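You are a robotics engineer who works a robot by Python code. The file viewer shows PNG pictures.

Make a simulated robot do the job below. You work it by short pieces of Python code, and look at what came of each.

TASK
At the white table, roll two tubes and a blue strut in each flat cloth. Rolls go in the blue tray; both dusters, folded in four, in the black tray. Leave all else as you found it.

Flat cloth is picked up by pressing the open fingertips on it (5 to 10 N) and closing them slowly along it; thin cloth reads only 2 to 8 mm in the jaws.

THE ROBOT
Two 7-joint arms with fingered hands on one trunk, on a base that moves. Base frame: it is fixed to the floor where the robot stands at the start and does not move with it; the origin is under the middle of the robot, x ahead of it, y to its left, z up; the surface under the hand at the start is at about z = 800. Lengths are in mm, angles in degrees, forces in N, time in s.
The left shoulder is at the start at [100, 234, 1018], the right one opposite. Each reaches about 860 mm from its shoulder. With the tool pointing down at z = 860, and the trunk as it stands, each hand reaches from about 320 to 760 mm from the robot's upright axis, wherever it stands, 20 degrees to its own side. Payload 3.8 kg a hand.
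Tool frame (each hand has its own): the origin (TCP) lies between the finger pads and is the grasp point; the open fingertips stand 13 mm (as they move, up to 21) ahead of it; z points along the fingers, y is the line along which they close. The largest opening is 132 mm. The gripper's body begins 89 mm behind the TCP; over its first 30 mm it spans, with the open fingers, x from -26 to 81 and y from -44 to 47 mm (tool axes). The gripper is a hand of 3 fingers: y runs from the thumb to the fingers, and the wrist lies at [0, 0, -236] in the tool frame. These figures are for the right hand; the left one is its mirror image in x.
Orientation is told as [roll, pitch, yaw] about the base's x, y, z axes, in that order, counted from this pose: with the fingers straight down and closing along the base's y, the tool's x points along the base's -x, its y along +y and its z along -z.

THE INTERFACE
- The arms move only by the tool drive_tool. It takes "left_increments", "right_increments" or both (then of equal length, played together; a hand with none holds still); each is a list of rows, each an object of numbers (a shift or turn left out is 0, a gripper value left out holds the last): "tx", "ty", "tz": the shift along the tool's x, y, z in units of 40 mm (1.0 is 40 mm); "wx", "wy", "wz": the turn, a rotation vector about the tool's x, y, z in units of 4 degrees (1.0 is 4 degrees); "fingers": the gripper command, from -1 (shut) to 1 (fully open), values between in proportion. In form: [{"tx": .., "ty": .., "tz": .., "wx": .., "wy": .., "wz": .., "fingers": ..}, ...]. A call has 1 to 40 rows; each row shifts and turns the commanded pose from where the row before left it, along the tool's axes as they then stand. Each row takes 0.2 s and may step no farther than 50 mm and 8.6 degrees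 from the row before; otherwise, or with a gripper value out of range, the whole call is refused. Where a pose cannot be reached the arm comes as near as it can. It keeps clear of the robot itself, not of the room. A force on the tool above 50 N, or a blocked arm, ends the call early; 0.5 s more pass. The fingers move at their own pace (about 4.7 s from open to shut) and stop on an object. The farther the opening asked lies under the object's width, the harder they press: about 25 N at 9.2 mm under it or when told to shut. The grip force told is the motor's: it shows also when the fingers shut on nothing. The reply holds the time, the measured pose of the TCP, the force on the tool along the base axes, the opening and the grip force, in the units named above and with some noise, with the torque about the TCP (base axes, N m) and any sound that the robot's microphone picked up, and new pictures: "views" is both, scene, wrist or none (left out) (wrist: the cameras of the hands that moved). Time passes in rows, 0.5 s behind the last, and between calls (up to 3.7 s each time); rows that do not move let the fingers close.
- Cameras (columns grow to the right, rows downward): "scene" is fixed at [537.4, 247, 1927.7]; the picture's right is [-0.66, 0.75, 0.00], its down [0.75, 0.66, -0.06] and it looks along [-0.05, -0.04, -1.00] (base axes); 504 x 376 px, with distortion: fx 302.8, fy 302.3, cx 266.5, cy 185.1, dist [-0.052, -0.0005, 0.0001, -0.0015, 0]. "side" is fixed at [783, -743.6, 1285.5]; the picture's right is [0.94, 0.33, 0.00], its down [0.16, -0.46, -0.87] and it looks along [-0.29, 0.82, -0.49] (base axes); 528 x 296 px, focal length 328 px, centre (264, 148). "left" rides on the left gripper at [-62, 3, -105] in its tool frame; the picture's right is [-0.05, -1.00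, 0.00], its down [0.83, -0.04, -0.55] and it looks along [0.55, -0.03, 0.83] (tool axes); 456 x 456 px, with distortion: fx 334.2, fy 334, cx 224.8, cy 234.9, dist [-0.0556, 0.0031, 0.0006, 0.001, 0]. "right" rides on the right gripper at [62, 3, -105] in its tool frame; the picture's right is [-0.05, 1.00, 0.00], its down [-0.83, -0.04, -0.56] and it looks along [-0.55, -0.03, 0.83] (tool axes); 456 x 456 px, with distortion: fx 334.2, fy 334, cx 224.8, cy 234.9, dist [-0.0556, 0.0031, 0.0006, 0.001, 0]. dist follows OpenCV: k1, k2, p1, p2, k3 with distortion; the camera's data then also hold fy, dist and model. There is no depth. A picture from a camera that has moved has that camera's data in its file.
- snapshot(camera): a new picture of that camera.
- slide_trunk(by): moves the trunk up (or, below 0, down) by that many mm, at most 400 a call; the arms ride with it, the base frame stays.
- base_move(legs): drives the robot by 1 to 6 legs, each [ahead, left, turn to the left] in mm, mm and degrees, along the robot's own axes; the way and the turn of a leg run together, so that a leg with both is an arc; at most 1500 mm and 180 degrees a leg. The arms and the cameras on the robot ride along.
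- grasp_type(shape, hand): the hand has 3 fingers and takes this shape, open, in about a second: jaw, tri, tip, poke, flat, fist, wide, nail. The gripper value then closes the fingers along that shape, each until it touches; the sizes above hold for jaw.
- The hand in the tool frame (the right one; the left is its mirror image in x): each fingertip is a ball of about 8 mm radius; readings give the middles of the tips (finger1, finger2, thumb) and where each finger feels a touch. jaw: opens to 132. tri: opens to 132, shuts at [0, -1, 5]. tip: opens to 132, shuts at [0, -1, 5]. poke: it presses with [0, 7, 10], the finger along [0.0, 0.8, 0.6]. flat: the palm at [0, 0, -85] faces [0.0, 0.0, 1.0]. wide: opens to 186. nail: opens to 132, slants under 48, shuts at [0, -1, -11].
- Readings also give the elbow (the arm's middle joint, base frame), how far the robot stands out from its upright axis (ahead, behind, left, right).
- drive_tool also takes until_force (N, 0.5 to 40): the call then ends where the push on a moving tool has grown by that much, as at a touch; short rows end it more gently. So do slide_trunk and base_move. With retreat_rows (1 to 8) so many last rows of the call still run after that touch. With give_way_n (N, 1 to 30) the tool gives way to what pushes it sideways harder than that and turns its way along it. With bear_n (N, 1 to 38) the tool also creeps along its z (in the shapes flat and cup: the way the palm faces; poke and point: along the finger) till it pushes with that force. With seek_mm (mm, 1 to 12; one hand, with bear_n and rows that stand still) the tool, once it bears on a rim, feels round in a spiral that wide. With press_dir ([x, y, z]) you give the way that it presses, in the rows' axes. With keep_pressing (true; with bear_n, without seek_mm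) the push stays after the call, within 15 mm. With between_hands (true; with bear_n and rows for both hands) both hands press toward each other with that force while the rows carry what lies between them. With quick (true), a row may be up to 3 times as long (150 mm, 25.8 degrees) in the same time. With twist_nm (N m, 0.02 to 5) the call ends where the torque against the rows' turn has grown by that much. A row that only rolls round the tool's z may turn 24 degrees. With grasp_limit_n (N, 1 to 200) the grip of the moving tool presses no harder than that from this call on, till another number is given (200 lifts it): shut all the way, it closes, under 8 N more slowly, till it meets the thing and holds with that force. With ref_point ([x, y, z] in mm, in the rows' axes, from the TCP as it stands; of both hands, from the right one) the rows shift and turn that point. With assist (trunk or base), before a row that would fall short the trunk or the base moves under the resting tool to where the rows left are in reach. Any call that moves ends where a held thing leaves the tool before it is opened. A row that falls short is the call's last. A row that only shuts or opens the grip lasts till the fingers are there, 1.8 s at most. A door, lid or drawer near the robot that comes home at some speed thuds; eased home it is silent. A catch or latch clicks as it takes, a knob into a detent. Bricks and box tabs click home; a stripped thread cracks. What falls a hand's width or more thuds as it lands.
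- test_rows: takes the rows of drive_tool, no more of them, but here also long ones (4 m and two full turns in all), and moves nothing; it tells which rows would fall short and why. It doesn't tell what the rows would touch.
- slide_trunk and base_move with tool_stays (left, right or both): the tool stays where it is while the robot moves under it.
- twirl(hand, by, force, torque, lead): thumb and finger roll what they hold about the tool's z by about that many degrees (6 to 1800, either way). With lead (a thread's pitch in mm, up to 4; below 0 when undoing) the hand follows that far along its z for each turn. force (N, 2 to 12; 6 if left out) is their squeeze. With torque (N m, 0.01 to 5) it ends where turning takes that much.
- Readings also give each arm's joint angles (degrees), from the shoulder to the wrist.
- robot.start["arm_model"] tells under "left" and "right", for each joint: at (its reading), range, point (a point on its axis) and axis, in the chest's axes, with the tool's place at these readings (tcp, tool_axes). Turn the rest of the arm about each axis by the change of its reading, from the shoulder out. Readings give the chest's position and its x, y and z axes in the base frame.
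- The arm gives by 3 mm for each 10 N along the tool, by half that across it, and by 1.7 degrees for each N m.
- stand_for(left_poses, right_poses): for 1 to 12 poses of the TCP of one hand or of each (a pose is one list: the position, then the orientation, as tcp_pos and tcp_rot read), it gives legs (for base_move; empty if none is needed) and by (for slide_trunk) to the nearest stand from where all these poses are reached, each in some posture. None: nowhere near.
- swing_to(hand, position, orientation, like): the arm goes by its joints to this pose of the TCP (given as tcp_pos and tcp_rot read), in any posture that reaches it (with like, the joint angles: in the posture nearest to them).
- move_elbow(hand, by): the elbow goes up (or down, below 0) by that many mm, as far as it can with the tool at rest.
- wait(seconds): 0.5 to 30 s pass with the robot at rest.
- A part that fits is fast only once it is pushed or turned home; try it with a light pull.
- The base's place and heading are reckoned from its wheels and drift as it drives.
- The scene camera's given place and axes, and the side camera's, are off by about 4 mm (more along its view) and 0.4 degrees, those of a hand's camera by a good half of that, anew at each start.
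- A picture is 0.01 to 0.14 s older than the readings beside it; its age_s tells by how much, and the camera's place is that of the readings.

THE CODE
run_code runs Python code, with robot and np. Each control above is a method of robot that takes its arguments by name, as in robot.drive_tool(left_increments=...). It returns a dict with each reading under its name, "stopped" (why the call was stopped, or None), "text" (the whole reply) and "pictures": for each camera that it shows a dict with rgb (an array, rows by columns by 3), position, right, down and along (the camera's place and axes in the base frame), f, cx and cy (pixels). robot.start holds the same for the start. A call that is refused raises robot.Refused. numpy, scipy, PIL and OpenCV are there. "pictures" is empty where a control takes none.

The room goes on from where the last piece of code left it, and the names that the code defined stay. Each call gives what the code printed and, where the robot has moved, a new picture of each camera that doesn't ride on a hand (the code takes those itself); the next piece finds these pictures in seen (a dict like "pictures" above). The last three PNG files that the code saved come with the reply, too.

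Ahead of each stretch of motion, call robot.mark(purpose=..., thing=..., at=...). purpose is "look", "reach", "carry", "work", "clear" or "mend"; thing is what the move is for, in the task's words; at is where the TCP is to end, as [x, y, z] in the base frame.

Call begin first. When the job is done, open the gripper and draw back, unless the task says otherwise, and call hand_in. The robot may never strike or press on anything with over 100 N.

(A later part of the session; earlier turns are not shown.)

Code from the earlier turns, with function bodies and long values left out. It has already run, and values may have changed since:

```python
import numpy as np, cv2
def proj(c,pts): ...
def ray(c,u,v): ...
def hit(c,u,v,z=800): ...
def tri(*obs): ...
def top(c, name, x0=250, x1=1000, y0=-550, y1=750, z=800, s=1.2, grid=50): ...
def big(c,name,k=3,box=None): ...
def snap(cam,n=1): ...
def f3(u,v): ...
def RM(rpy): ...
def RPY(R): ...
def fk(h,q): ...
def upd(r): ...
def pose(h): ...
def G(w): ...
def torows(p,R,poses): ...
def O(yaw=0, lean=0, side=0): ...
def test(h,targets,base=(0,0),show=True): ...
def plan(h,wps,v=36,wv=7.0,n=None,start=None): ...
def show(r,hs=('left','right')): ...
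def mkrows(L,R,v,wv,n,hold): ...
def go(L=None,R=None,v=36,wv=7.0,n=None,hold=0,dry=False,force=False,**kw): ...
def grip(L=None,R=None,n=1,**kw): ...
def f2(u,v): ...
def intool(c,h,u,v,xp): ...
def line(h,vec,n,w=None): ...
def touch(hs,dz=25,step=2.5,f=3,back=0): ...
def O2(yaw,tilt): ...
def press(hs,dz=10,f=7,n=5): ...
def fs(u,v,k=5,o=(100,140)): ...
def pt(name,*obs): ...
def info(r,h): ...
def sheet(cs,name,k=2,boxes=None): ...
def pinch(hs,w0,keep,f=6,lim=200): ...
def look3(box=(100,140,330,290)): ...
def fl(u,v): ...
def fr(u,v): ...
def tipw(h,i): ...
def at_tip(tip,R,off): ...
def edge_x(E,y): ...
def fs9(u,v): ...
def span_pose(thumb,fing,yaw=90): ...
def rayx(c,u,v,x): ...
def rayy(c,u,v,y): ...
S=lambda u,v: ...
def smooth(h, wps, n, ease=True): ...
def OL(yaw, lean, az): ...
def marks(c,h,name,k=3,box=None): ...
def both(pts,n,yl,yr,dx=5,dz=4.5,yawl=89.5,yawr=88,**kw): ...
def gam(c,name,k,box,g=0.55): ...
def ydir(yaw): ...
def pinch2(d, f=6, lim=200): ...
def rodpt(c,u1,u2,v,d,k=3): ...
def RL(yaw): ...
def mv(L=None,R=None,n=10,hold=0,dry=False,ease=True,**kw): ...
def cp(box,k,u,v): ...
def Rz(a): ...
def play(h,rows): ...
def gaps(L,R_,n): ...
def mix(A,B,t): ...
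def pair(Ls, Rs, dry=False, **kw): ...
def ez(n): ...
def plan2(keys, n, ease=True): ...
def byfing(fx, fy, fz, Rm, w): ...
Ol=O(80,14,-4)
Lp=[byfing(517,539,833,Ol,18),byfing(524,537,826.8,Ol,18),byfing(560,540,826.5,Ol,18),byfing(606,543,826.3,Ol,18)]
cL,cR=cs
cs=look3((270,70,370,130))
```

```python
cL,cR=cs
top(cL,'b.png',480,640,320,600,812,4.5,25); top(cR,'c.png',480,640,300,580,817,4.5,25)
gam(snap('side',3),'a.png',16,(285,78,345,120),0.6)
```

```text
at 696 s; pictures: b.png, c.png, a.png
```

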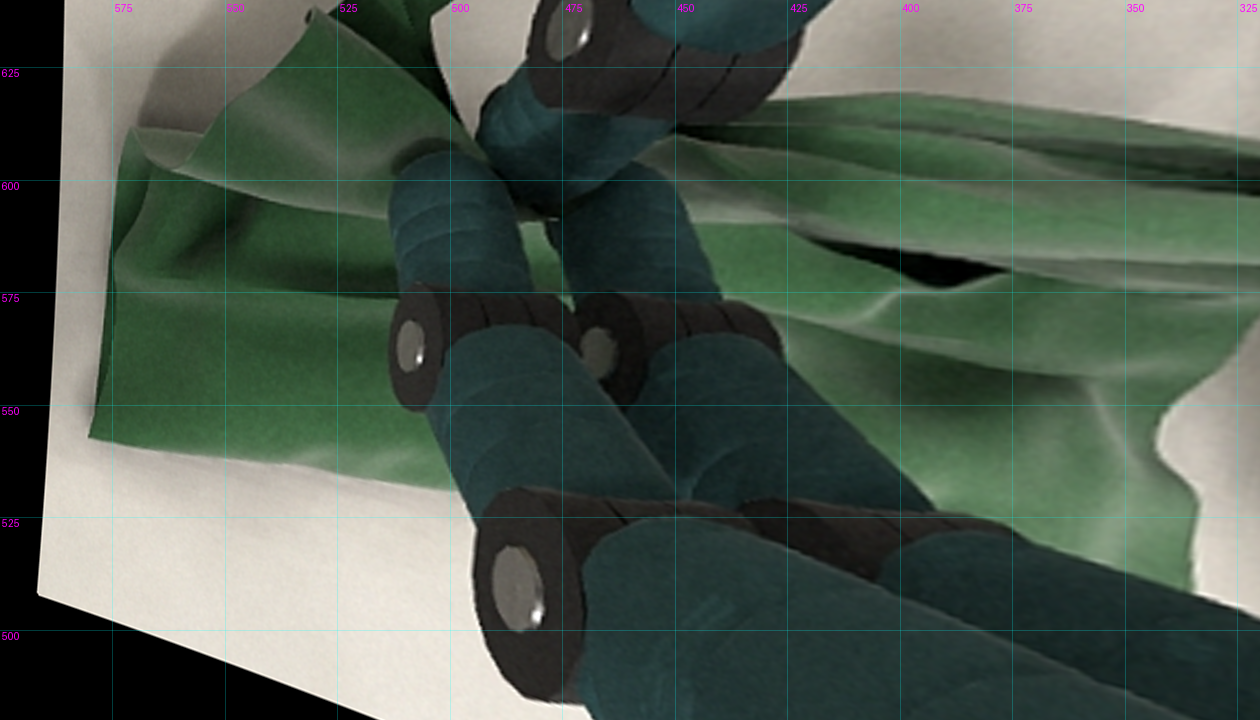

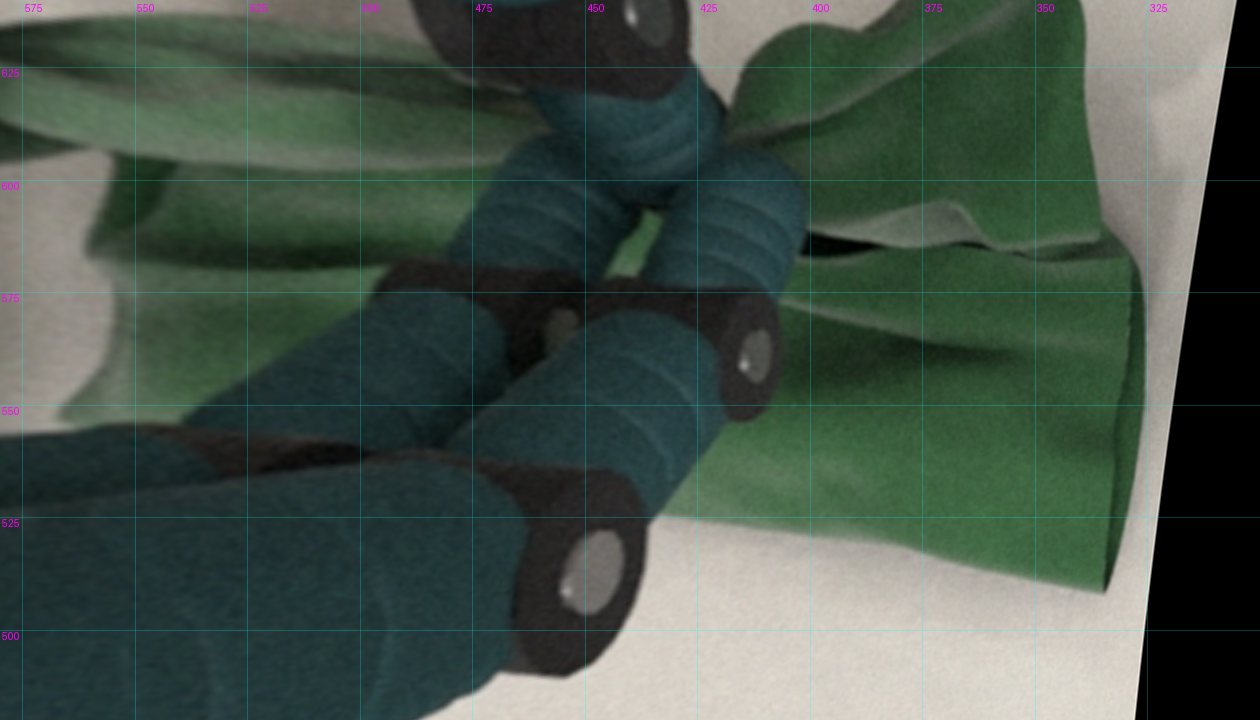

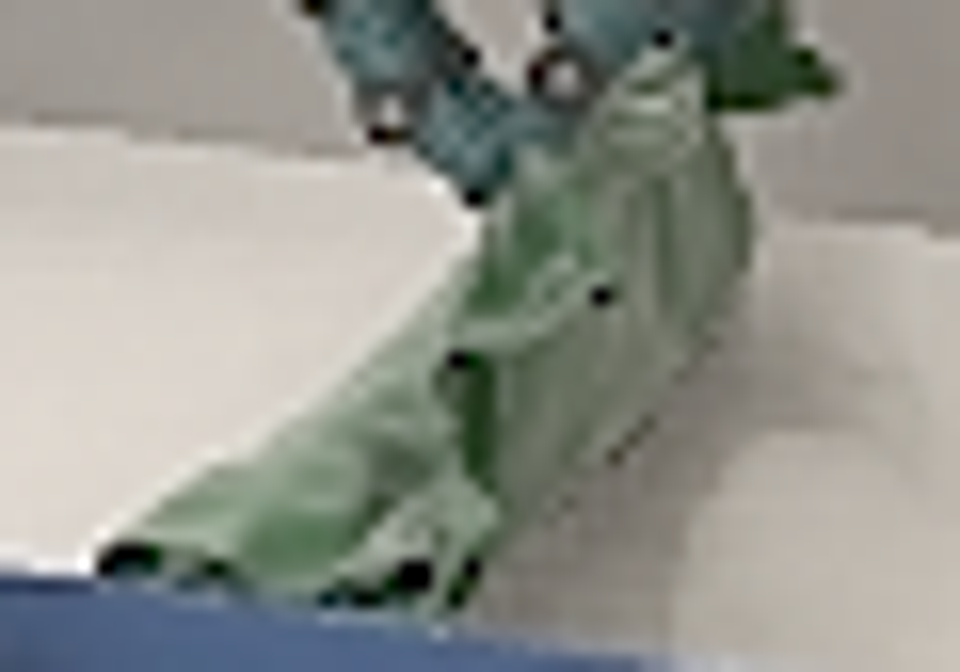

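```python
Lp=[((562,521,880),O(83,14)),((534,525,857),O(82,18)),((517,527,831),O(81,15))]
Rp=[((548,391,897),O(83,14)),((518,395,869),O(82,18)),((500,398,837),O(81,15))]
mv(L=Lp,R=Rp,n=10)
cs=look3((270,70,370,130)); cL,cR=cs
top(snap('scene',3),'b.png',440,700,270,620,815,3.2)
```

```text
left p [516.8, 527.2, 831.2] rot [-14.8, -2.5, 81.1] F [0.3, 0.0, 0.7] w 0.0 gf 24.9 q [148, 54, -107, 122, -87, 65, 87]
right p [500.3, 398.3, 837.1] rot [-15.1, -2.5, 81.7] F [0.5, 0.4, -0.2] w 0.0 gf 25.0 q [147, 58, -104, 128, 91, -68, -73]
  > left joints allow a turn about the tool's z of: [250.0, -80.0]
  > right joints allow a turn about the tool's z of: [240.0, -100.0]
at 705 s; pictures: scene, side, a.png, c.png, b.png
```

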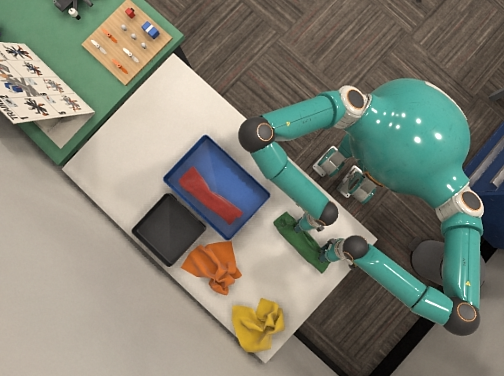

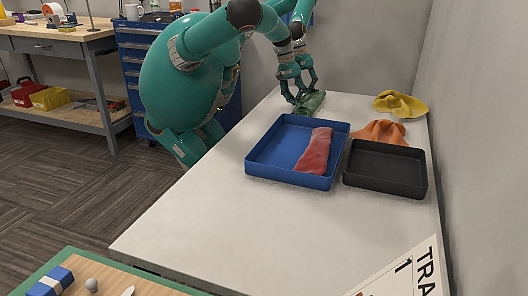

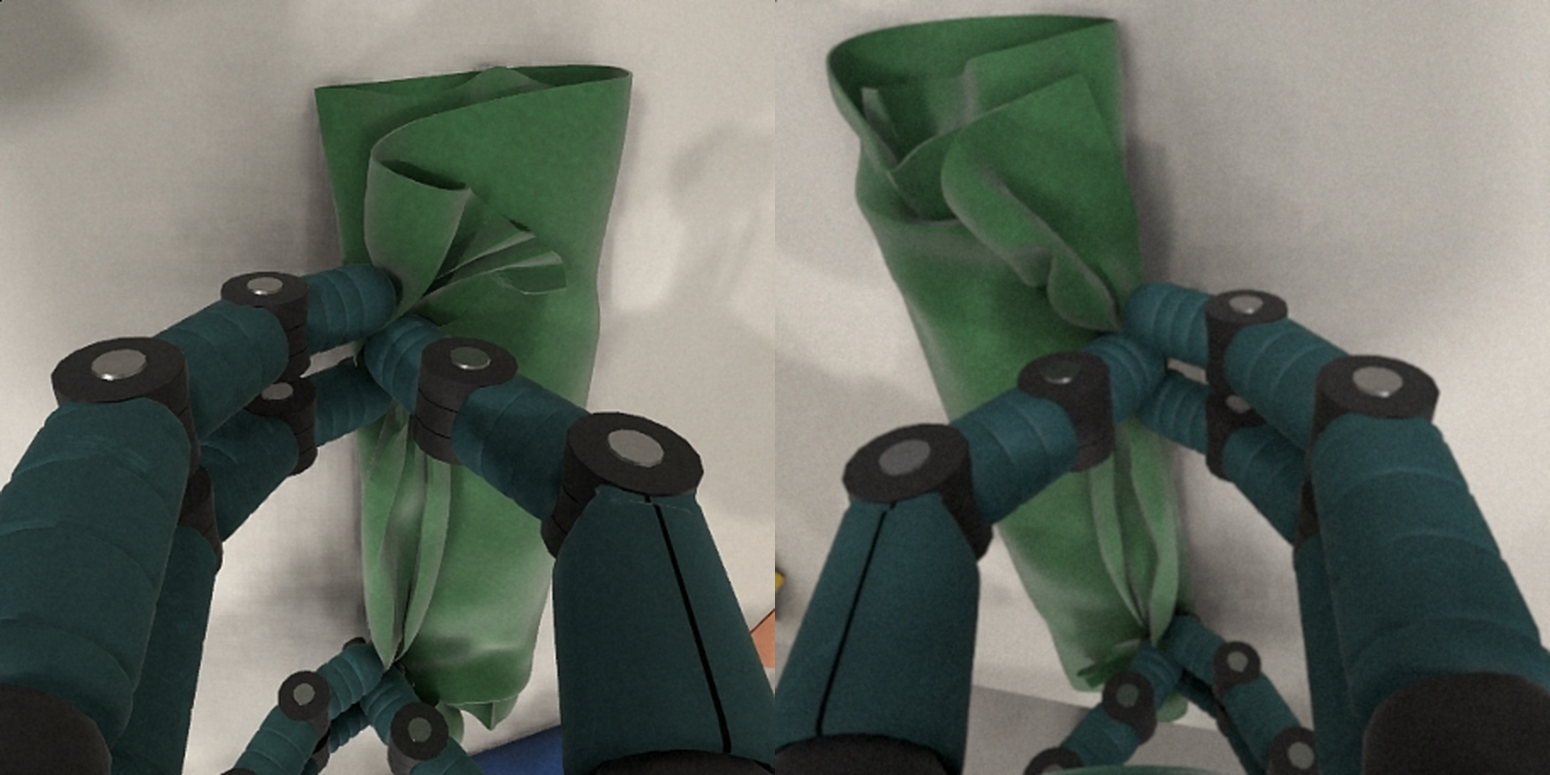

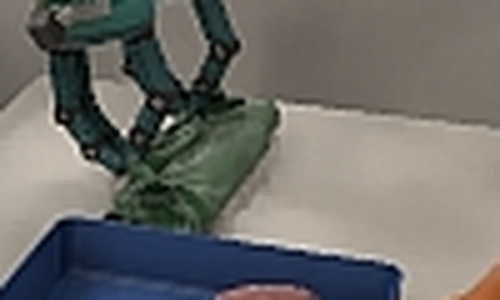

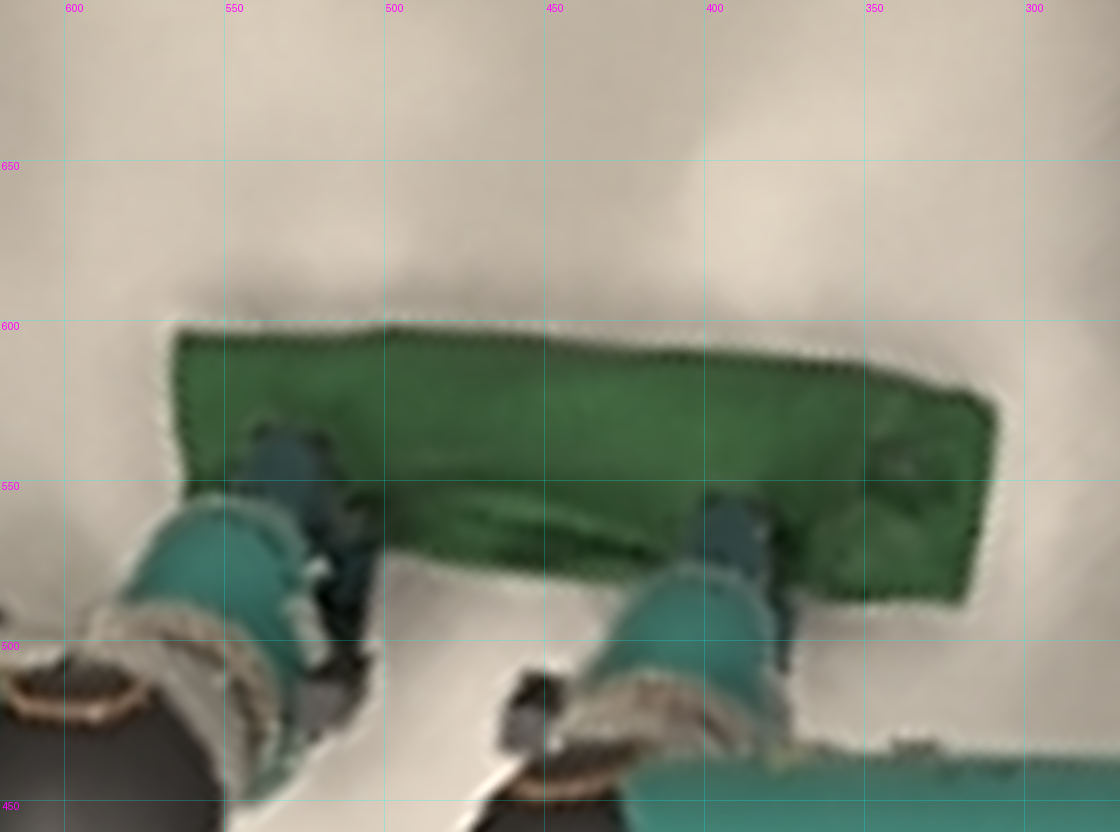

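```python
def bythumb(fx,fy,fz,Rm,w):
    return (np.array([fx,fy,fz])-Rm@np.array([0,-w/2-9,4.]),Rm,w)
print([np.round(tipw(h,2),1) for h in('left','right')])
a={h+'_increments':[{'fingers':G(18),'ty':2.6/40,'tz':-0.5/40}]*4 for h in('left','right')}
r=upd(robot.drive_tool(**a)); show(r)
print([np.round(tipw(h,2),1) for h in('left','right')])
cs=look3((270,70,370,130))
```

```text
[array([523.6, 525.7, 829. ]), array([505.6, 398.1, 833.8])]
left p [506.9, 528.9, 830.5] rot [-14.8, -2.5, 81.1] F [-0.1, -0.2, 0.8] w 18.9 gf 0.0 q [149, 55, -107, 125, -88, 65, 89]
right p [490.8, 400.2, 836.6] rot [-15.1, -2.5, 81.7] F [0.6, 0.3, -0.4] w 18.7 gf 0.1 q [147, 58, -104, 129, 91, -68, -71]
  > left joints allow a turn about the tool's z of: [260.0, -80.0]
  > right joints allow a turn about the tool's z of: [240.0, -100.0]
[array([525.7, 526.1, 831.3]), array([510.8, 397.2, 837.7])]
at 710 s; pictures: scene, side, a.png, c.png
```

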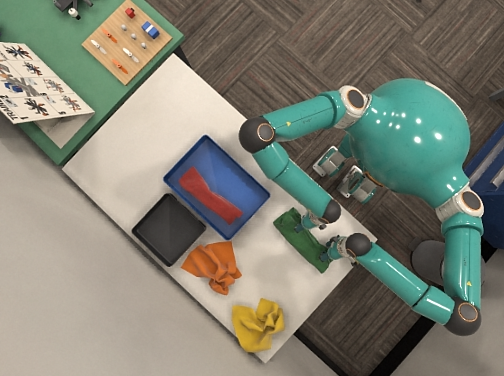

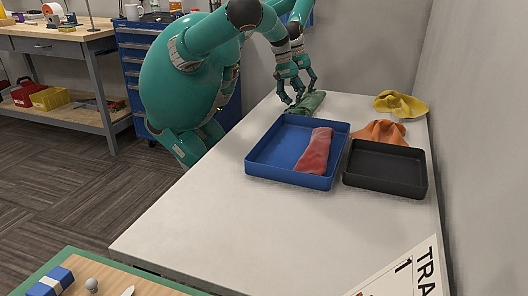

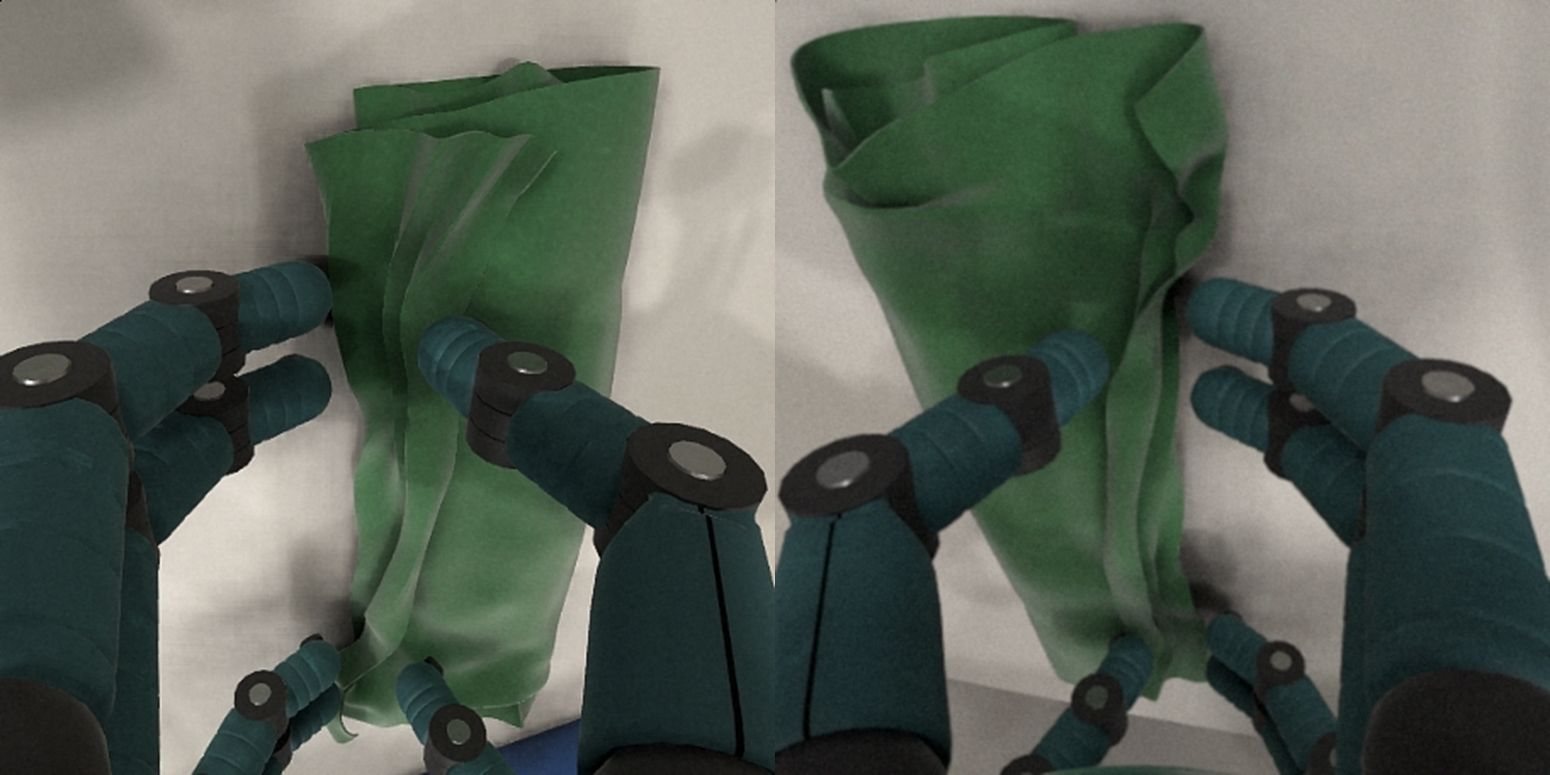

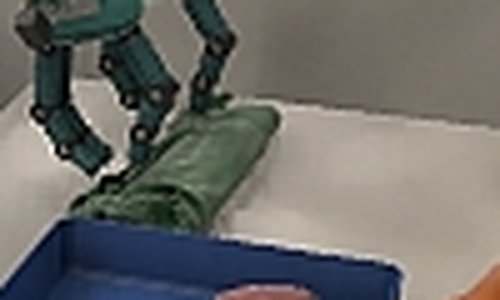

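```python
cL,cR=cs
top(cL,'b.png',470,610,340,600,819,5,25); top(cR,'c.png',460,600,300,560,824,5,25)
```

```text
at 710 s; pictures: b.png, c.png
```

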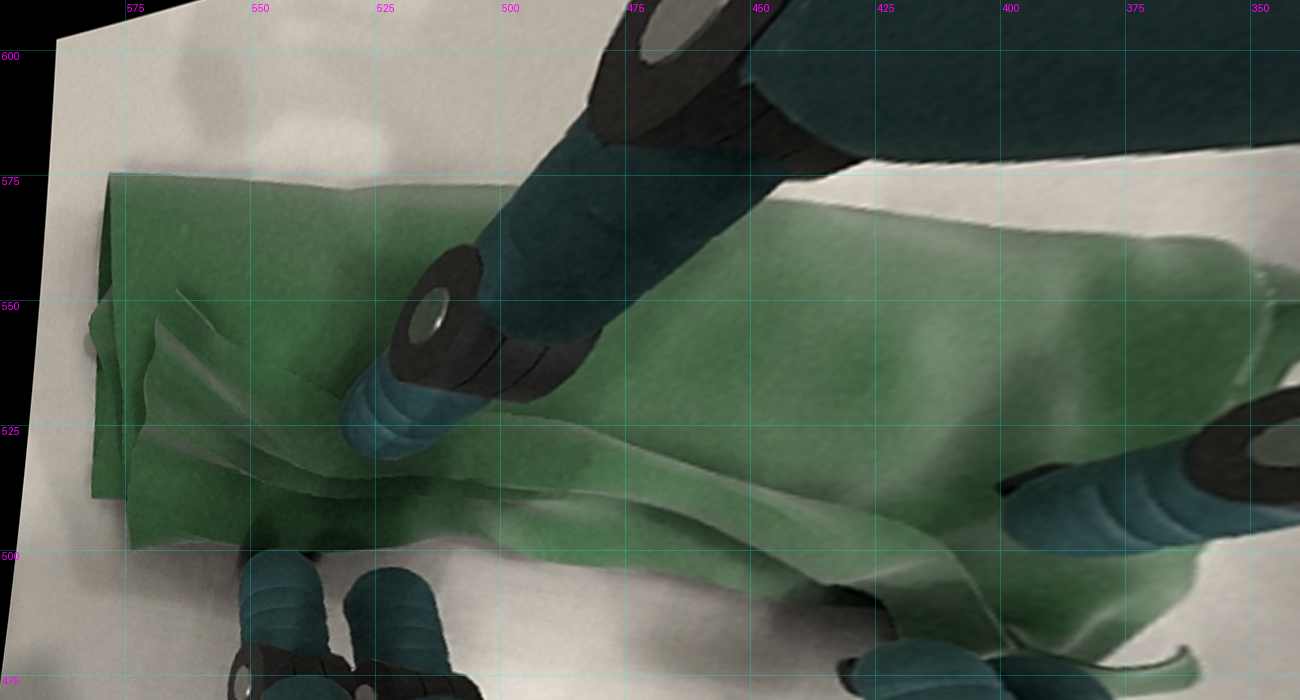

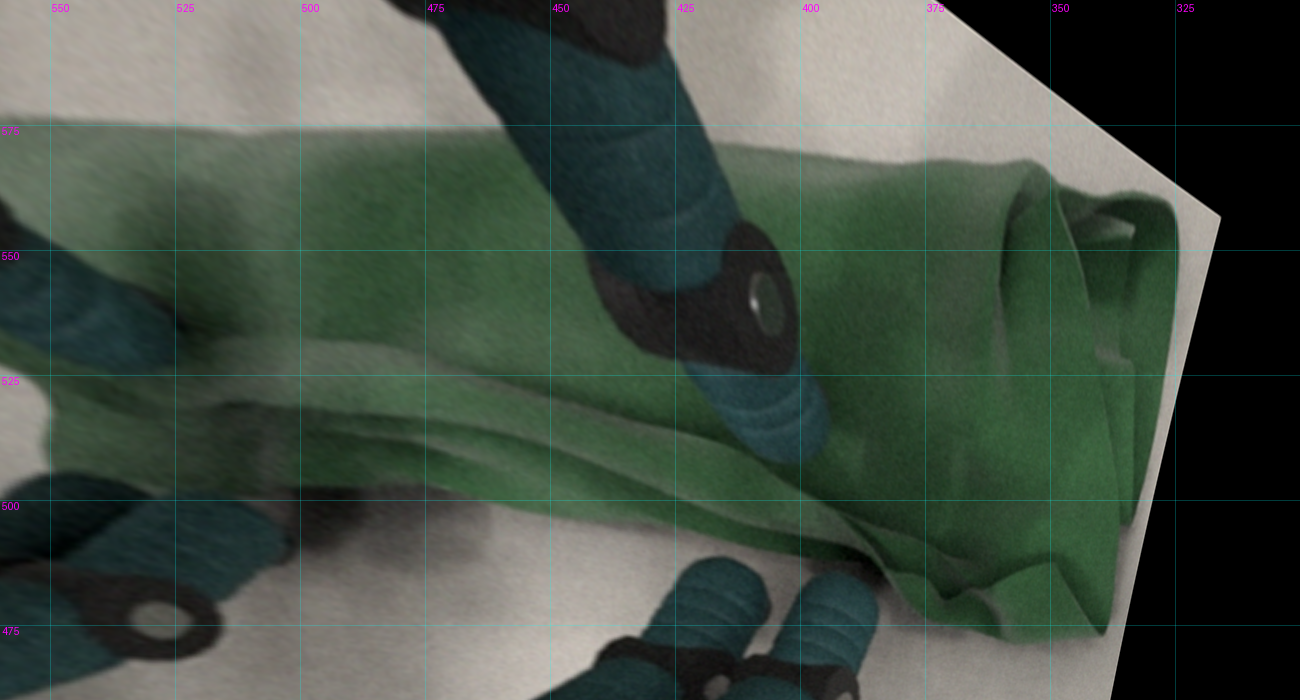

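```python
robot.mark(purpose="work",thing="green cloth, end of the wrap smoothed out",at=[470,540,818])
Ol=O(83,28,-8); Or=O(83,28,8)
mv(L=[byfing(505,532,845,O(82,20,-4),14),byfing(545,534,845,Ol,14),byfing(564,534,833,Ol,14)],
   R=[byfing(490,415,850,O(82,20,4),14),byfing(525,440,850,Or,14),byfing(543,446,838.5,Or,14)],n=8)
PL=[(556,535,828.5),(530,538,828),(508,540,826.5),(498,541,819),(493,542,809),(485,543,807.3),(456,546,807.3)]
PR=[(536,447,834),(518,449,833.5),(501,451,832),(491,452,824.5),(486,453,814.5),(478,454,812.8),(449,457,812.8)]
mv(L=[byfing(*q,Ol,14) for q in PL],R=[byfing(*q,Or,14) for q in PR],n=20,ease=False,until_force=7)
cs=look3((260,70,370,130)); cL,cR=cs
```

```text
left p [575.3, 533.3, 844.6] rot [-28.7, 4.6, 83.5] F [-0.4, 0.2, 0.7] w 13.9 gf 0.2 q [146, 60, -108, 124, -106, 59, 95]
right p [554.3, 442.3, 848.5] rot [-26.8, -11.0, 83.1] F [0.4, 0.5, 0.1] w 13.2 gf 0.2 q [146, 55, -104, 125, 75, -64, -64]
  > left joints allow a turn about the tool's z of: [270.0, -80.0]
  > right joints allow a turn about the tool's z of: [240.0, -110.0]
NOT MOVED left hand would fall short: row 19, 20 (row 19: joint 4 at its end (1 is at the shoulder); short by 4.0 mm and 0.0 degrees; the last pose is in reach with the trunk moved by 50.0 mm; with assist the robot looks for a place from which the rows are in reach)
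left fingertips at the last pose, as now bent (base frame): [[458.0, 558.0, 806.0], [455.0, 534.0, 808.0], [483.0, 544.0, 823.0]]
right fingertips at the last pose, as now bent (base frame): [[448.0, 445.0, 811.0], [451.0, 468.0, 815.0], [476.0, 450.0, 828.0]]
Traceback (most recent call last):
  File "code220", line 7, in <module>
    mv(L=[byfing(*q,Ol,14) for q in PL],R=[byfing(*q,Or,14) for q in PR],n=20,ease=False,until_force=7)
    ~~^^^^^^^^^^^^^^^^^^^^^^^^^^^^^^^^^^^^^^^^^^^^^^^^^^^^^^^^^^^^^^^^^^^^^^^^^^^^^^^^^^^^^^^^^^^^^^^^^
  File "code142", line 10, in mv
    if 'fall short' in t: print('NOT MOVED',t); raise RuntimeError('short')
                                                ^^^^^^^^^^^^^^^^^^^^^^^^^^^
RuntimeError: short
at 712 s; pictures: scene, side
```

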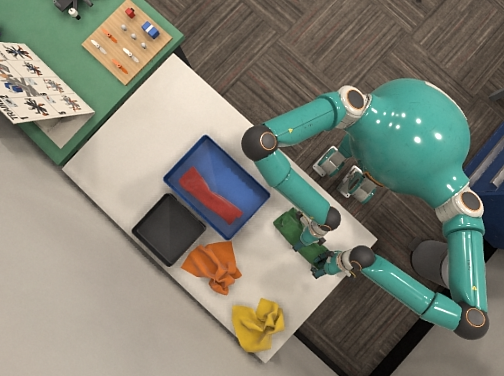

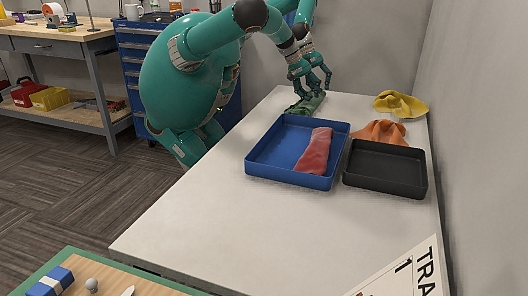

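```python
le=[28,28,28,28,27,25,15]
mv(L=[byfing(*q,O(83,l,-8),14) for q,l in zip(PL,le)],R=[byfing(*q,O(83,l,8),14) for q,l in zip(PR,le)],n=20,ease=False,until_force=7)
cs=look3((260,70,370,130)); cL,cR=cs
```

```text
left p [469.0, 545.1, 816.1] rot [-15.9, 6.1, 83.5] F [-0.2, 0.0, 0.9] w 14.5 gf 0.1 q [146, 64, -107, 137, -97, 59, 99]
right p [462.1, 453.5, 822.3] rot [-14.0, -9.8, 83.6] F [0.7, 0.6, -0.3] w 12.2 gf 0.0 q [145, 53, -101, 132, 85, -62, -61]
  > left joints allow a turn about the tool's z of: [270.0, -70.0]
  > right joints allow a turn about the tool's z of: [230.0, -110.0]
at 717 s; pictures: scene, side, a.png, c.png
```

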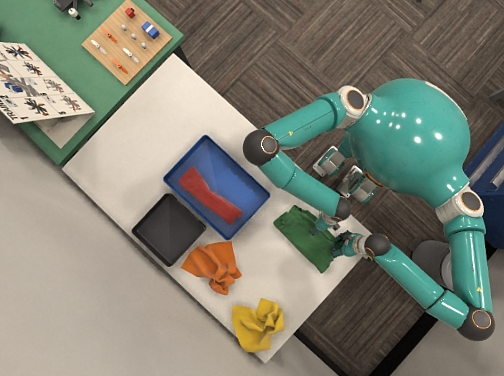

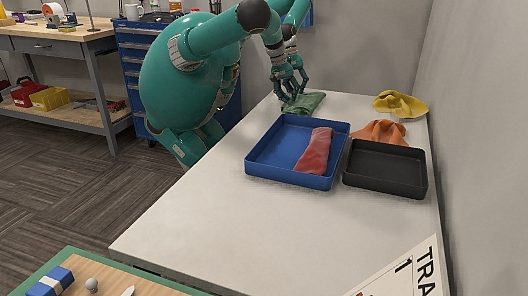

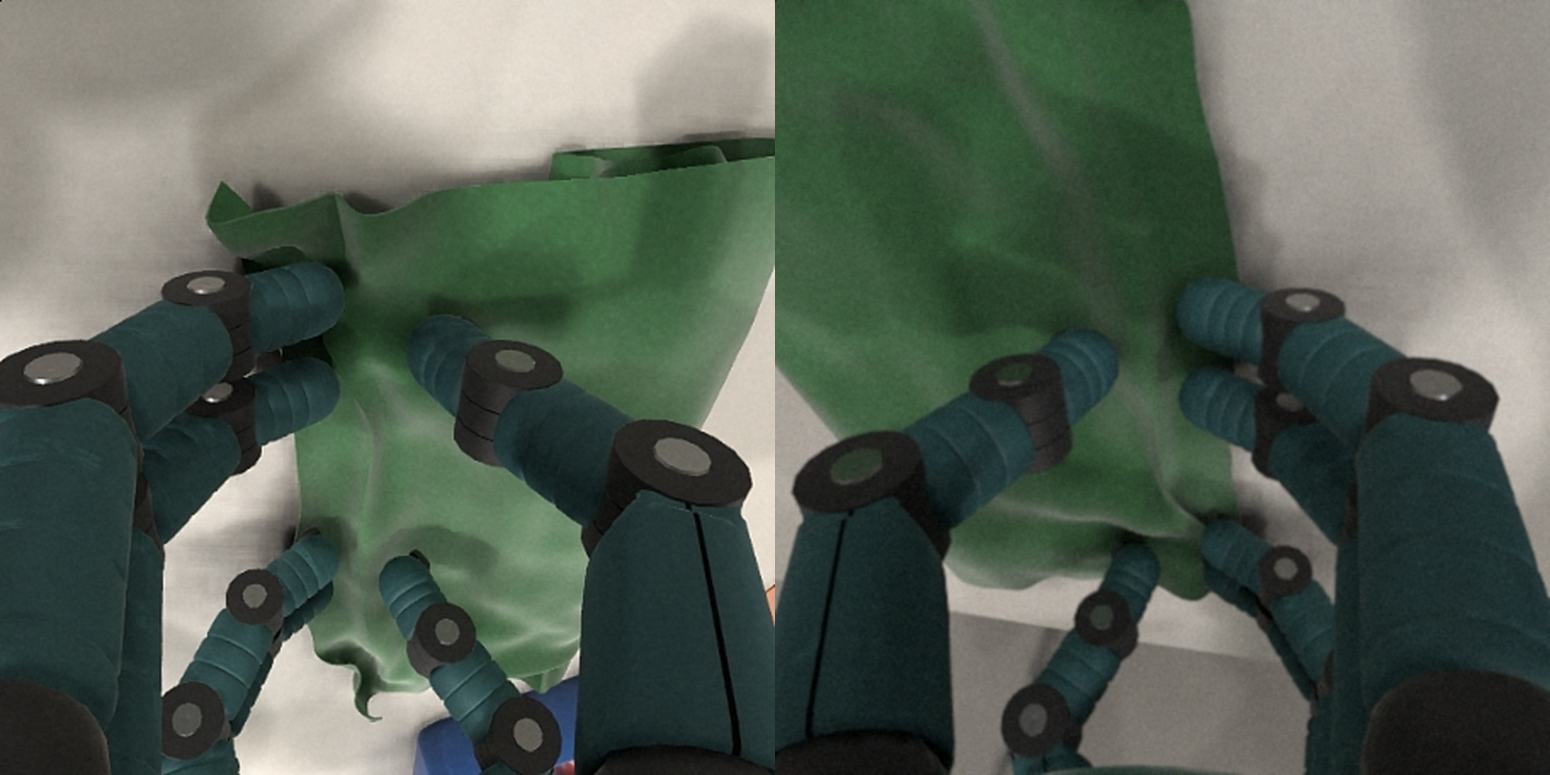

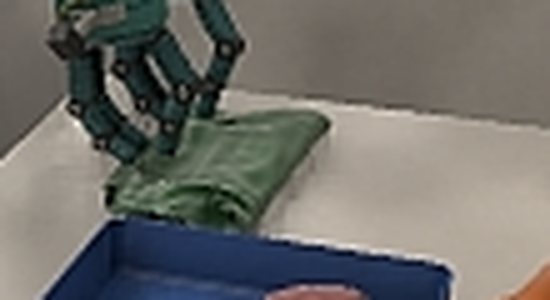

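```python
robot.mark(purpose="reach",thing="green roll",at=[540,448,818])
Lp=[((467,547,835),O(83,12,-8)),((480,575,880),O(85,8,-5),32),((520,640,930),O(88,5,0),32)]
Rp=[((461,453,840),O(83,12,7)),((490,451,868),O(83,6,3),80),((540,448,868),O(83),80)]
mv(L=Lp,R=Rp,n=12)
cs=look3((260,70,370,130)); cL,cR=cs
top(cR,'b.png',420,620,310,600,815,4.5,25); top(cL,'c.png',420,620,310,600,810,4.5,25)
```

```text
left p [519.8, 640.0, 930.1] rot [-4.9, 0.0, 88.1] F [-0.4, 0.0, 0.5] w 30.9 gf 0.1 q [152, 76, -100, 116, -67, 82, 65]
right p [540.5, 447.5, 867.7] rot [-0.1, -0.1, 82.8] F [0.0, 0.9, -0.4] w 79.2 gf 0.0 q [143, 49, -97, 100, 113, -77, -96]
  > left joints allow a turn about the tool's z of: [240.0, -110.0]
  > right joints allow a turn about the tool's z of: [290.0, -80.0]
at 720 s; pictures: scene, side, a.png, b.png, c.png
```

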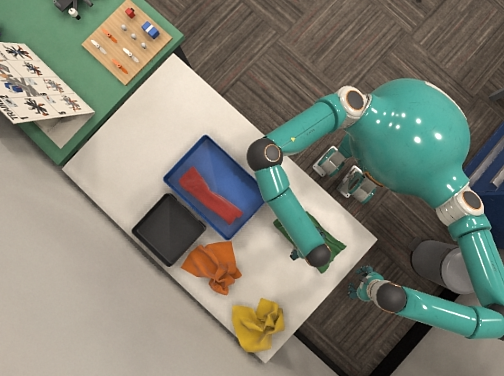

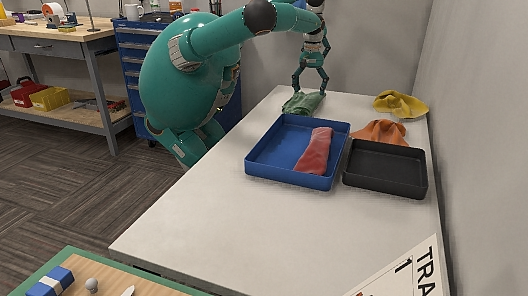

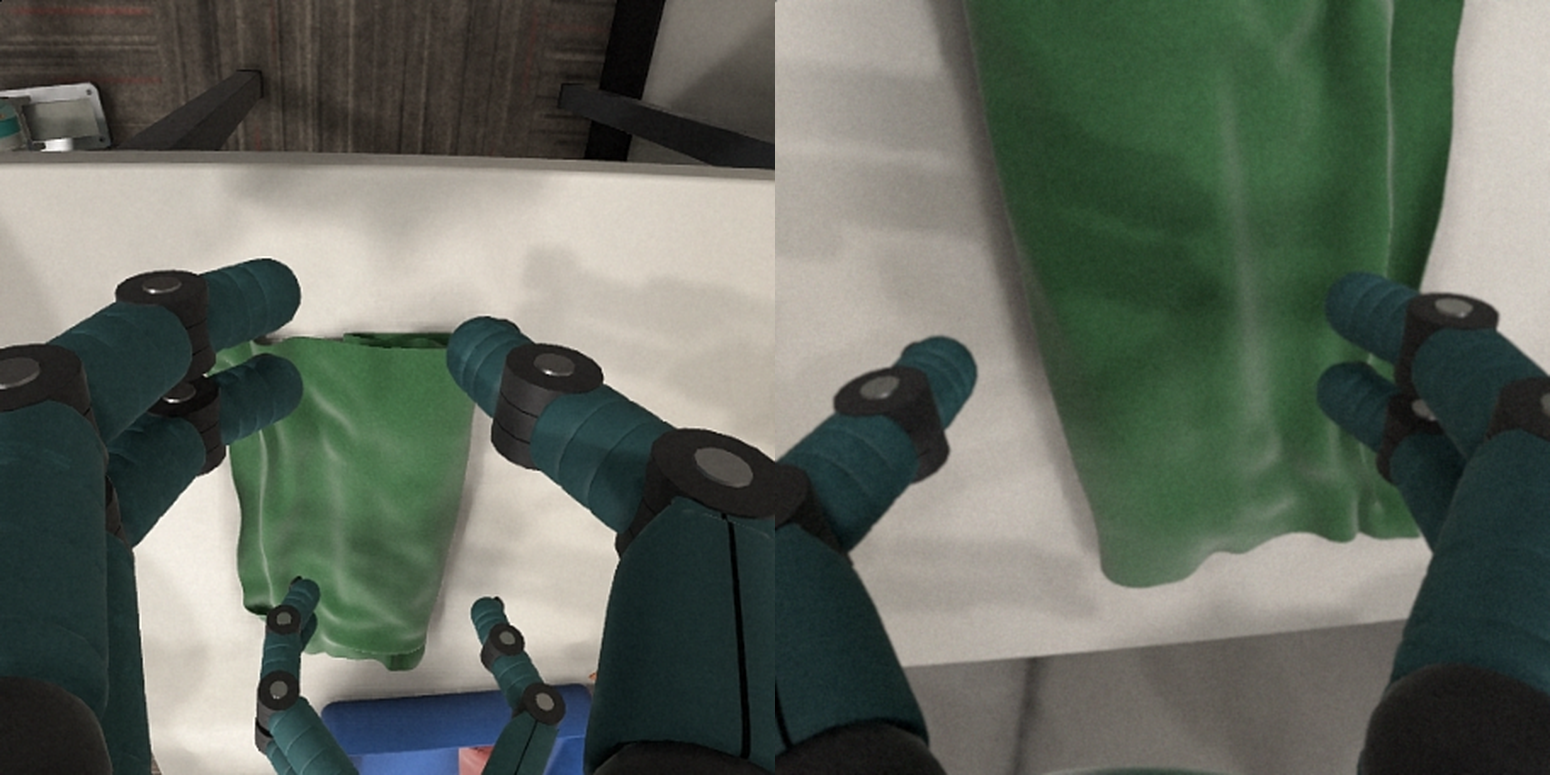

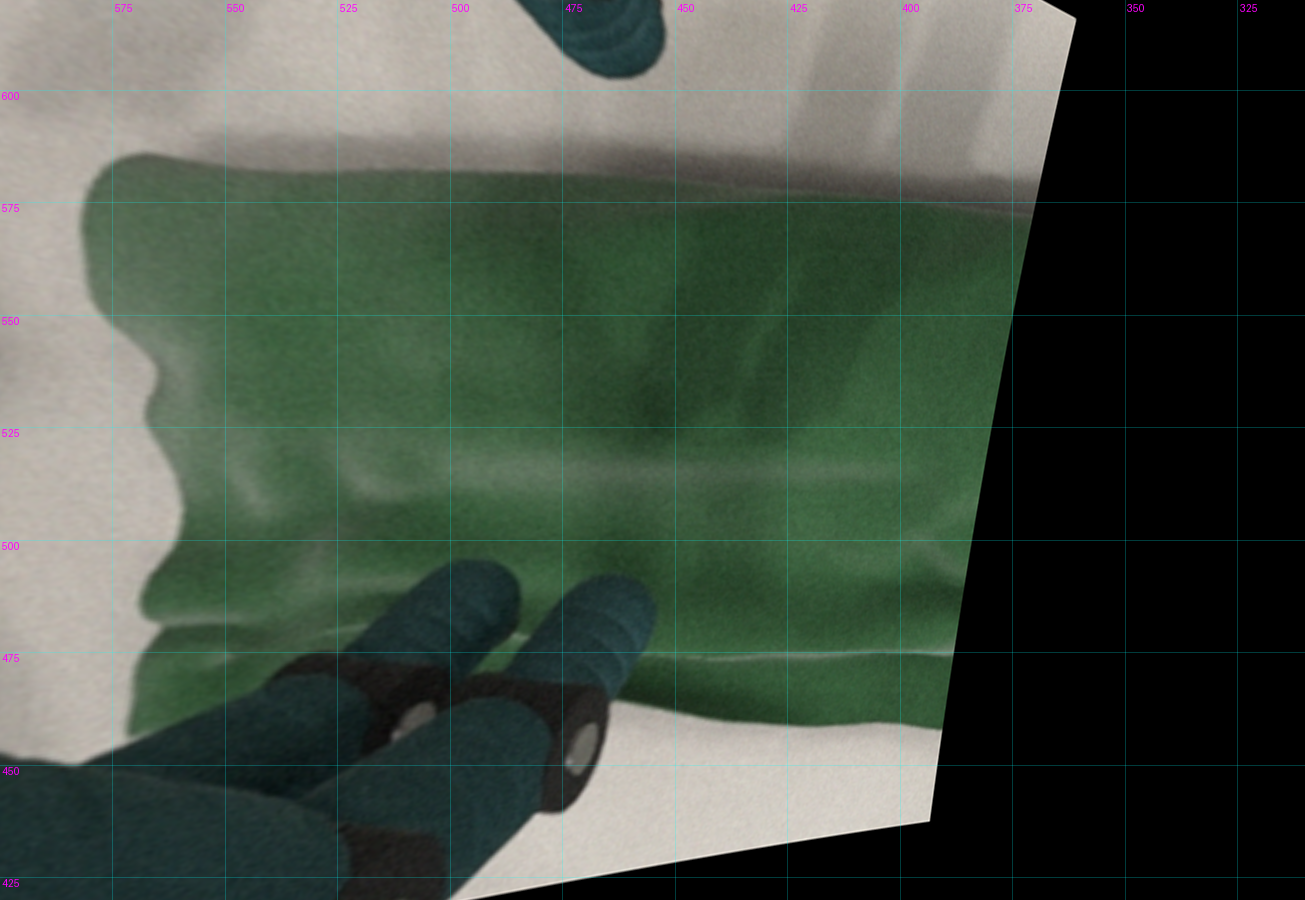

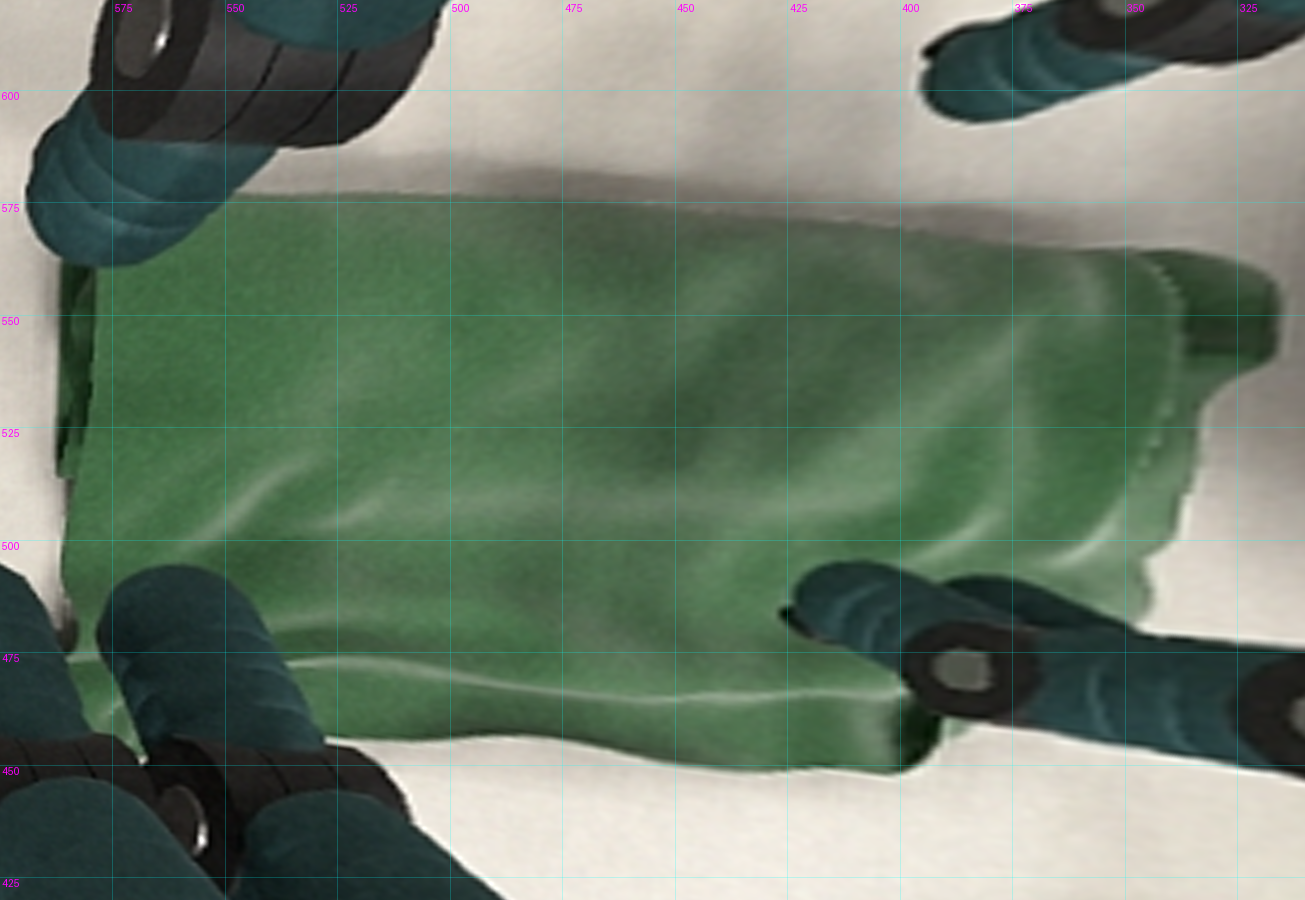

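```python
mv(R=[((545,448,840),O(85),76),((545.5,448,818.7),O(85),76)],n=7)
r=upd(robot.drive_tool(right_increments=[{'fingers':G(40)}]*8,grasp_limit_n=6)); show(r,['right']); info(r,'right')
cs=look3((260,70,370,130)); cL,cR=cs
```

```text
right p [544.8, 448.2, 818.5] rot [0.0, 0.0, 85.0] F [0.4, 0.6, -0.4] w 75.4 gf 0.0 q [139, 47, -99, 100, 109, -73, -98]
  > right joints allow a turn about the tool's z of: [290.0, -70.0]
right p [544.7, 448.2, 819.0] rot [-0.1, -0.1, 85.0] F [0.1, 0.6, 1.0] w 45.4 gf 6.1 q [139, 47, -99, 100, 109, -73, -97]
  > right joints allow a turn about the tool's z of: [290.0, -70.0]
   tips [[12.4, 31.2, 5.2], [-11.8, 31.3, 4.6], [-0.3, -30.4, 4.2]] touch [None, None, [-0.1, -23.8, 6.9]] t 723.8
at 726 s; pictures: scene, side, a.png, c.png
```

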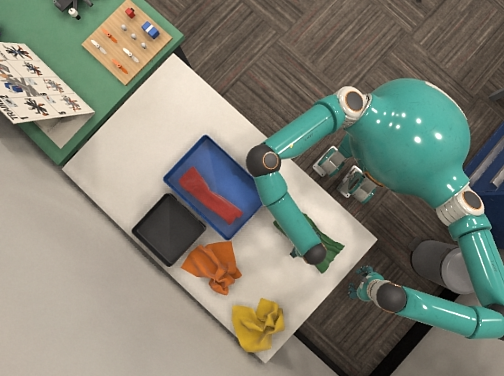

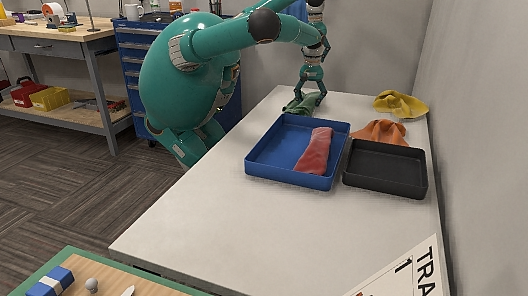

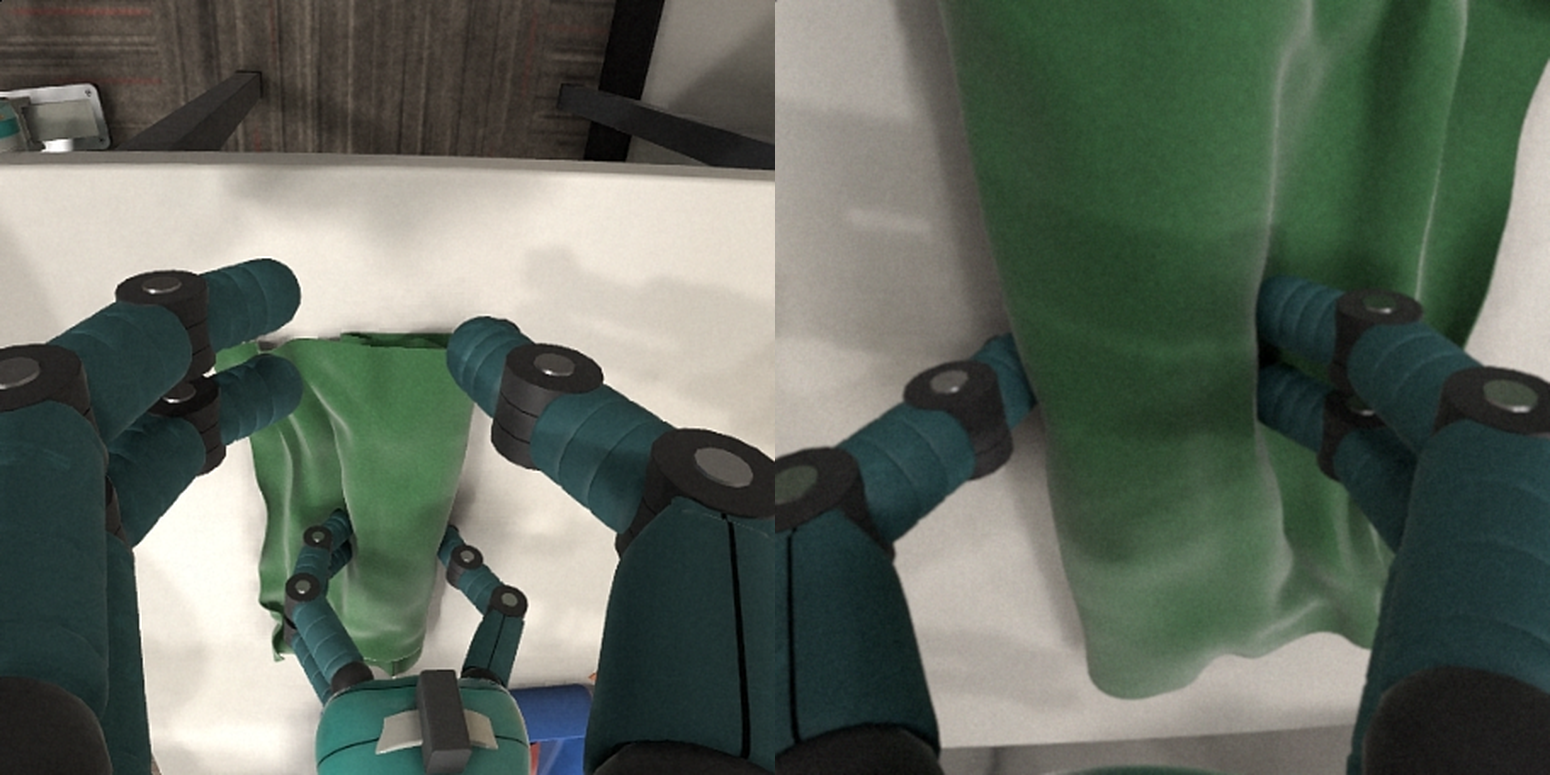

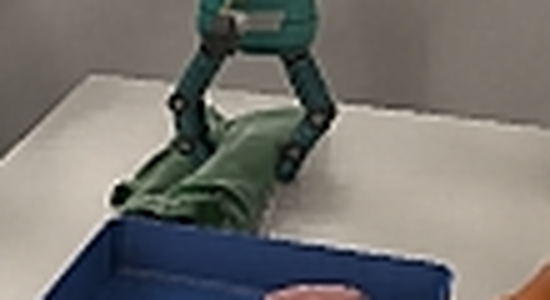

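```python
robot.mark(purpose="carry",thing="green roll into the blue tray",at=[553,78,822])
p,R=pose('right')
rows=torows(p,R,[(p+[0,0,dz],R,0) for dz in (0,3,9,18,30,44,58,70,78)])
r=upd(robot.drive_tool(right_increments=rows,grasp_limit_n=6)); show(r,['right']); info(r,'right')
cs=look3((260,60,370,130)); gam(snap('side',2),'b.png',14,(275,70,345,120),0.6)
```

```text
STOPPED stopped in row 7 (right hand): the held thing left the tool; the commanded pose is now the measured one
right p [544.8, 448.2, 873.7] rot [-0.1, -0.1, 85.1] F [0.1, 0.4, -0.7] w 23.1 gf 0.2 q [143, 48, -97, 98, 114, -78, -100]
  > right joints allow a turn about the tool's z of: [290.0, -70.0]
  > stopped in row 7 (right hand): the held thing left the tool; the commanded pose is now the measured one
   tips [[12.3, 18.8, 5.5], [-11.7, 20.0, 5.4], [0.1, -18.3, 3.6]] touch None t 727.5
at 728 s; pictures: scene, side, a.png, c.png, b.png
```

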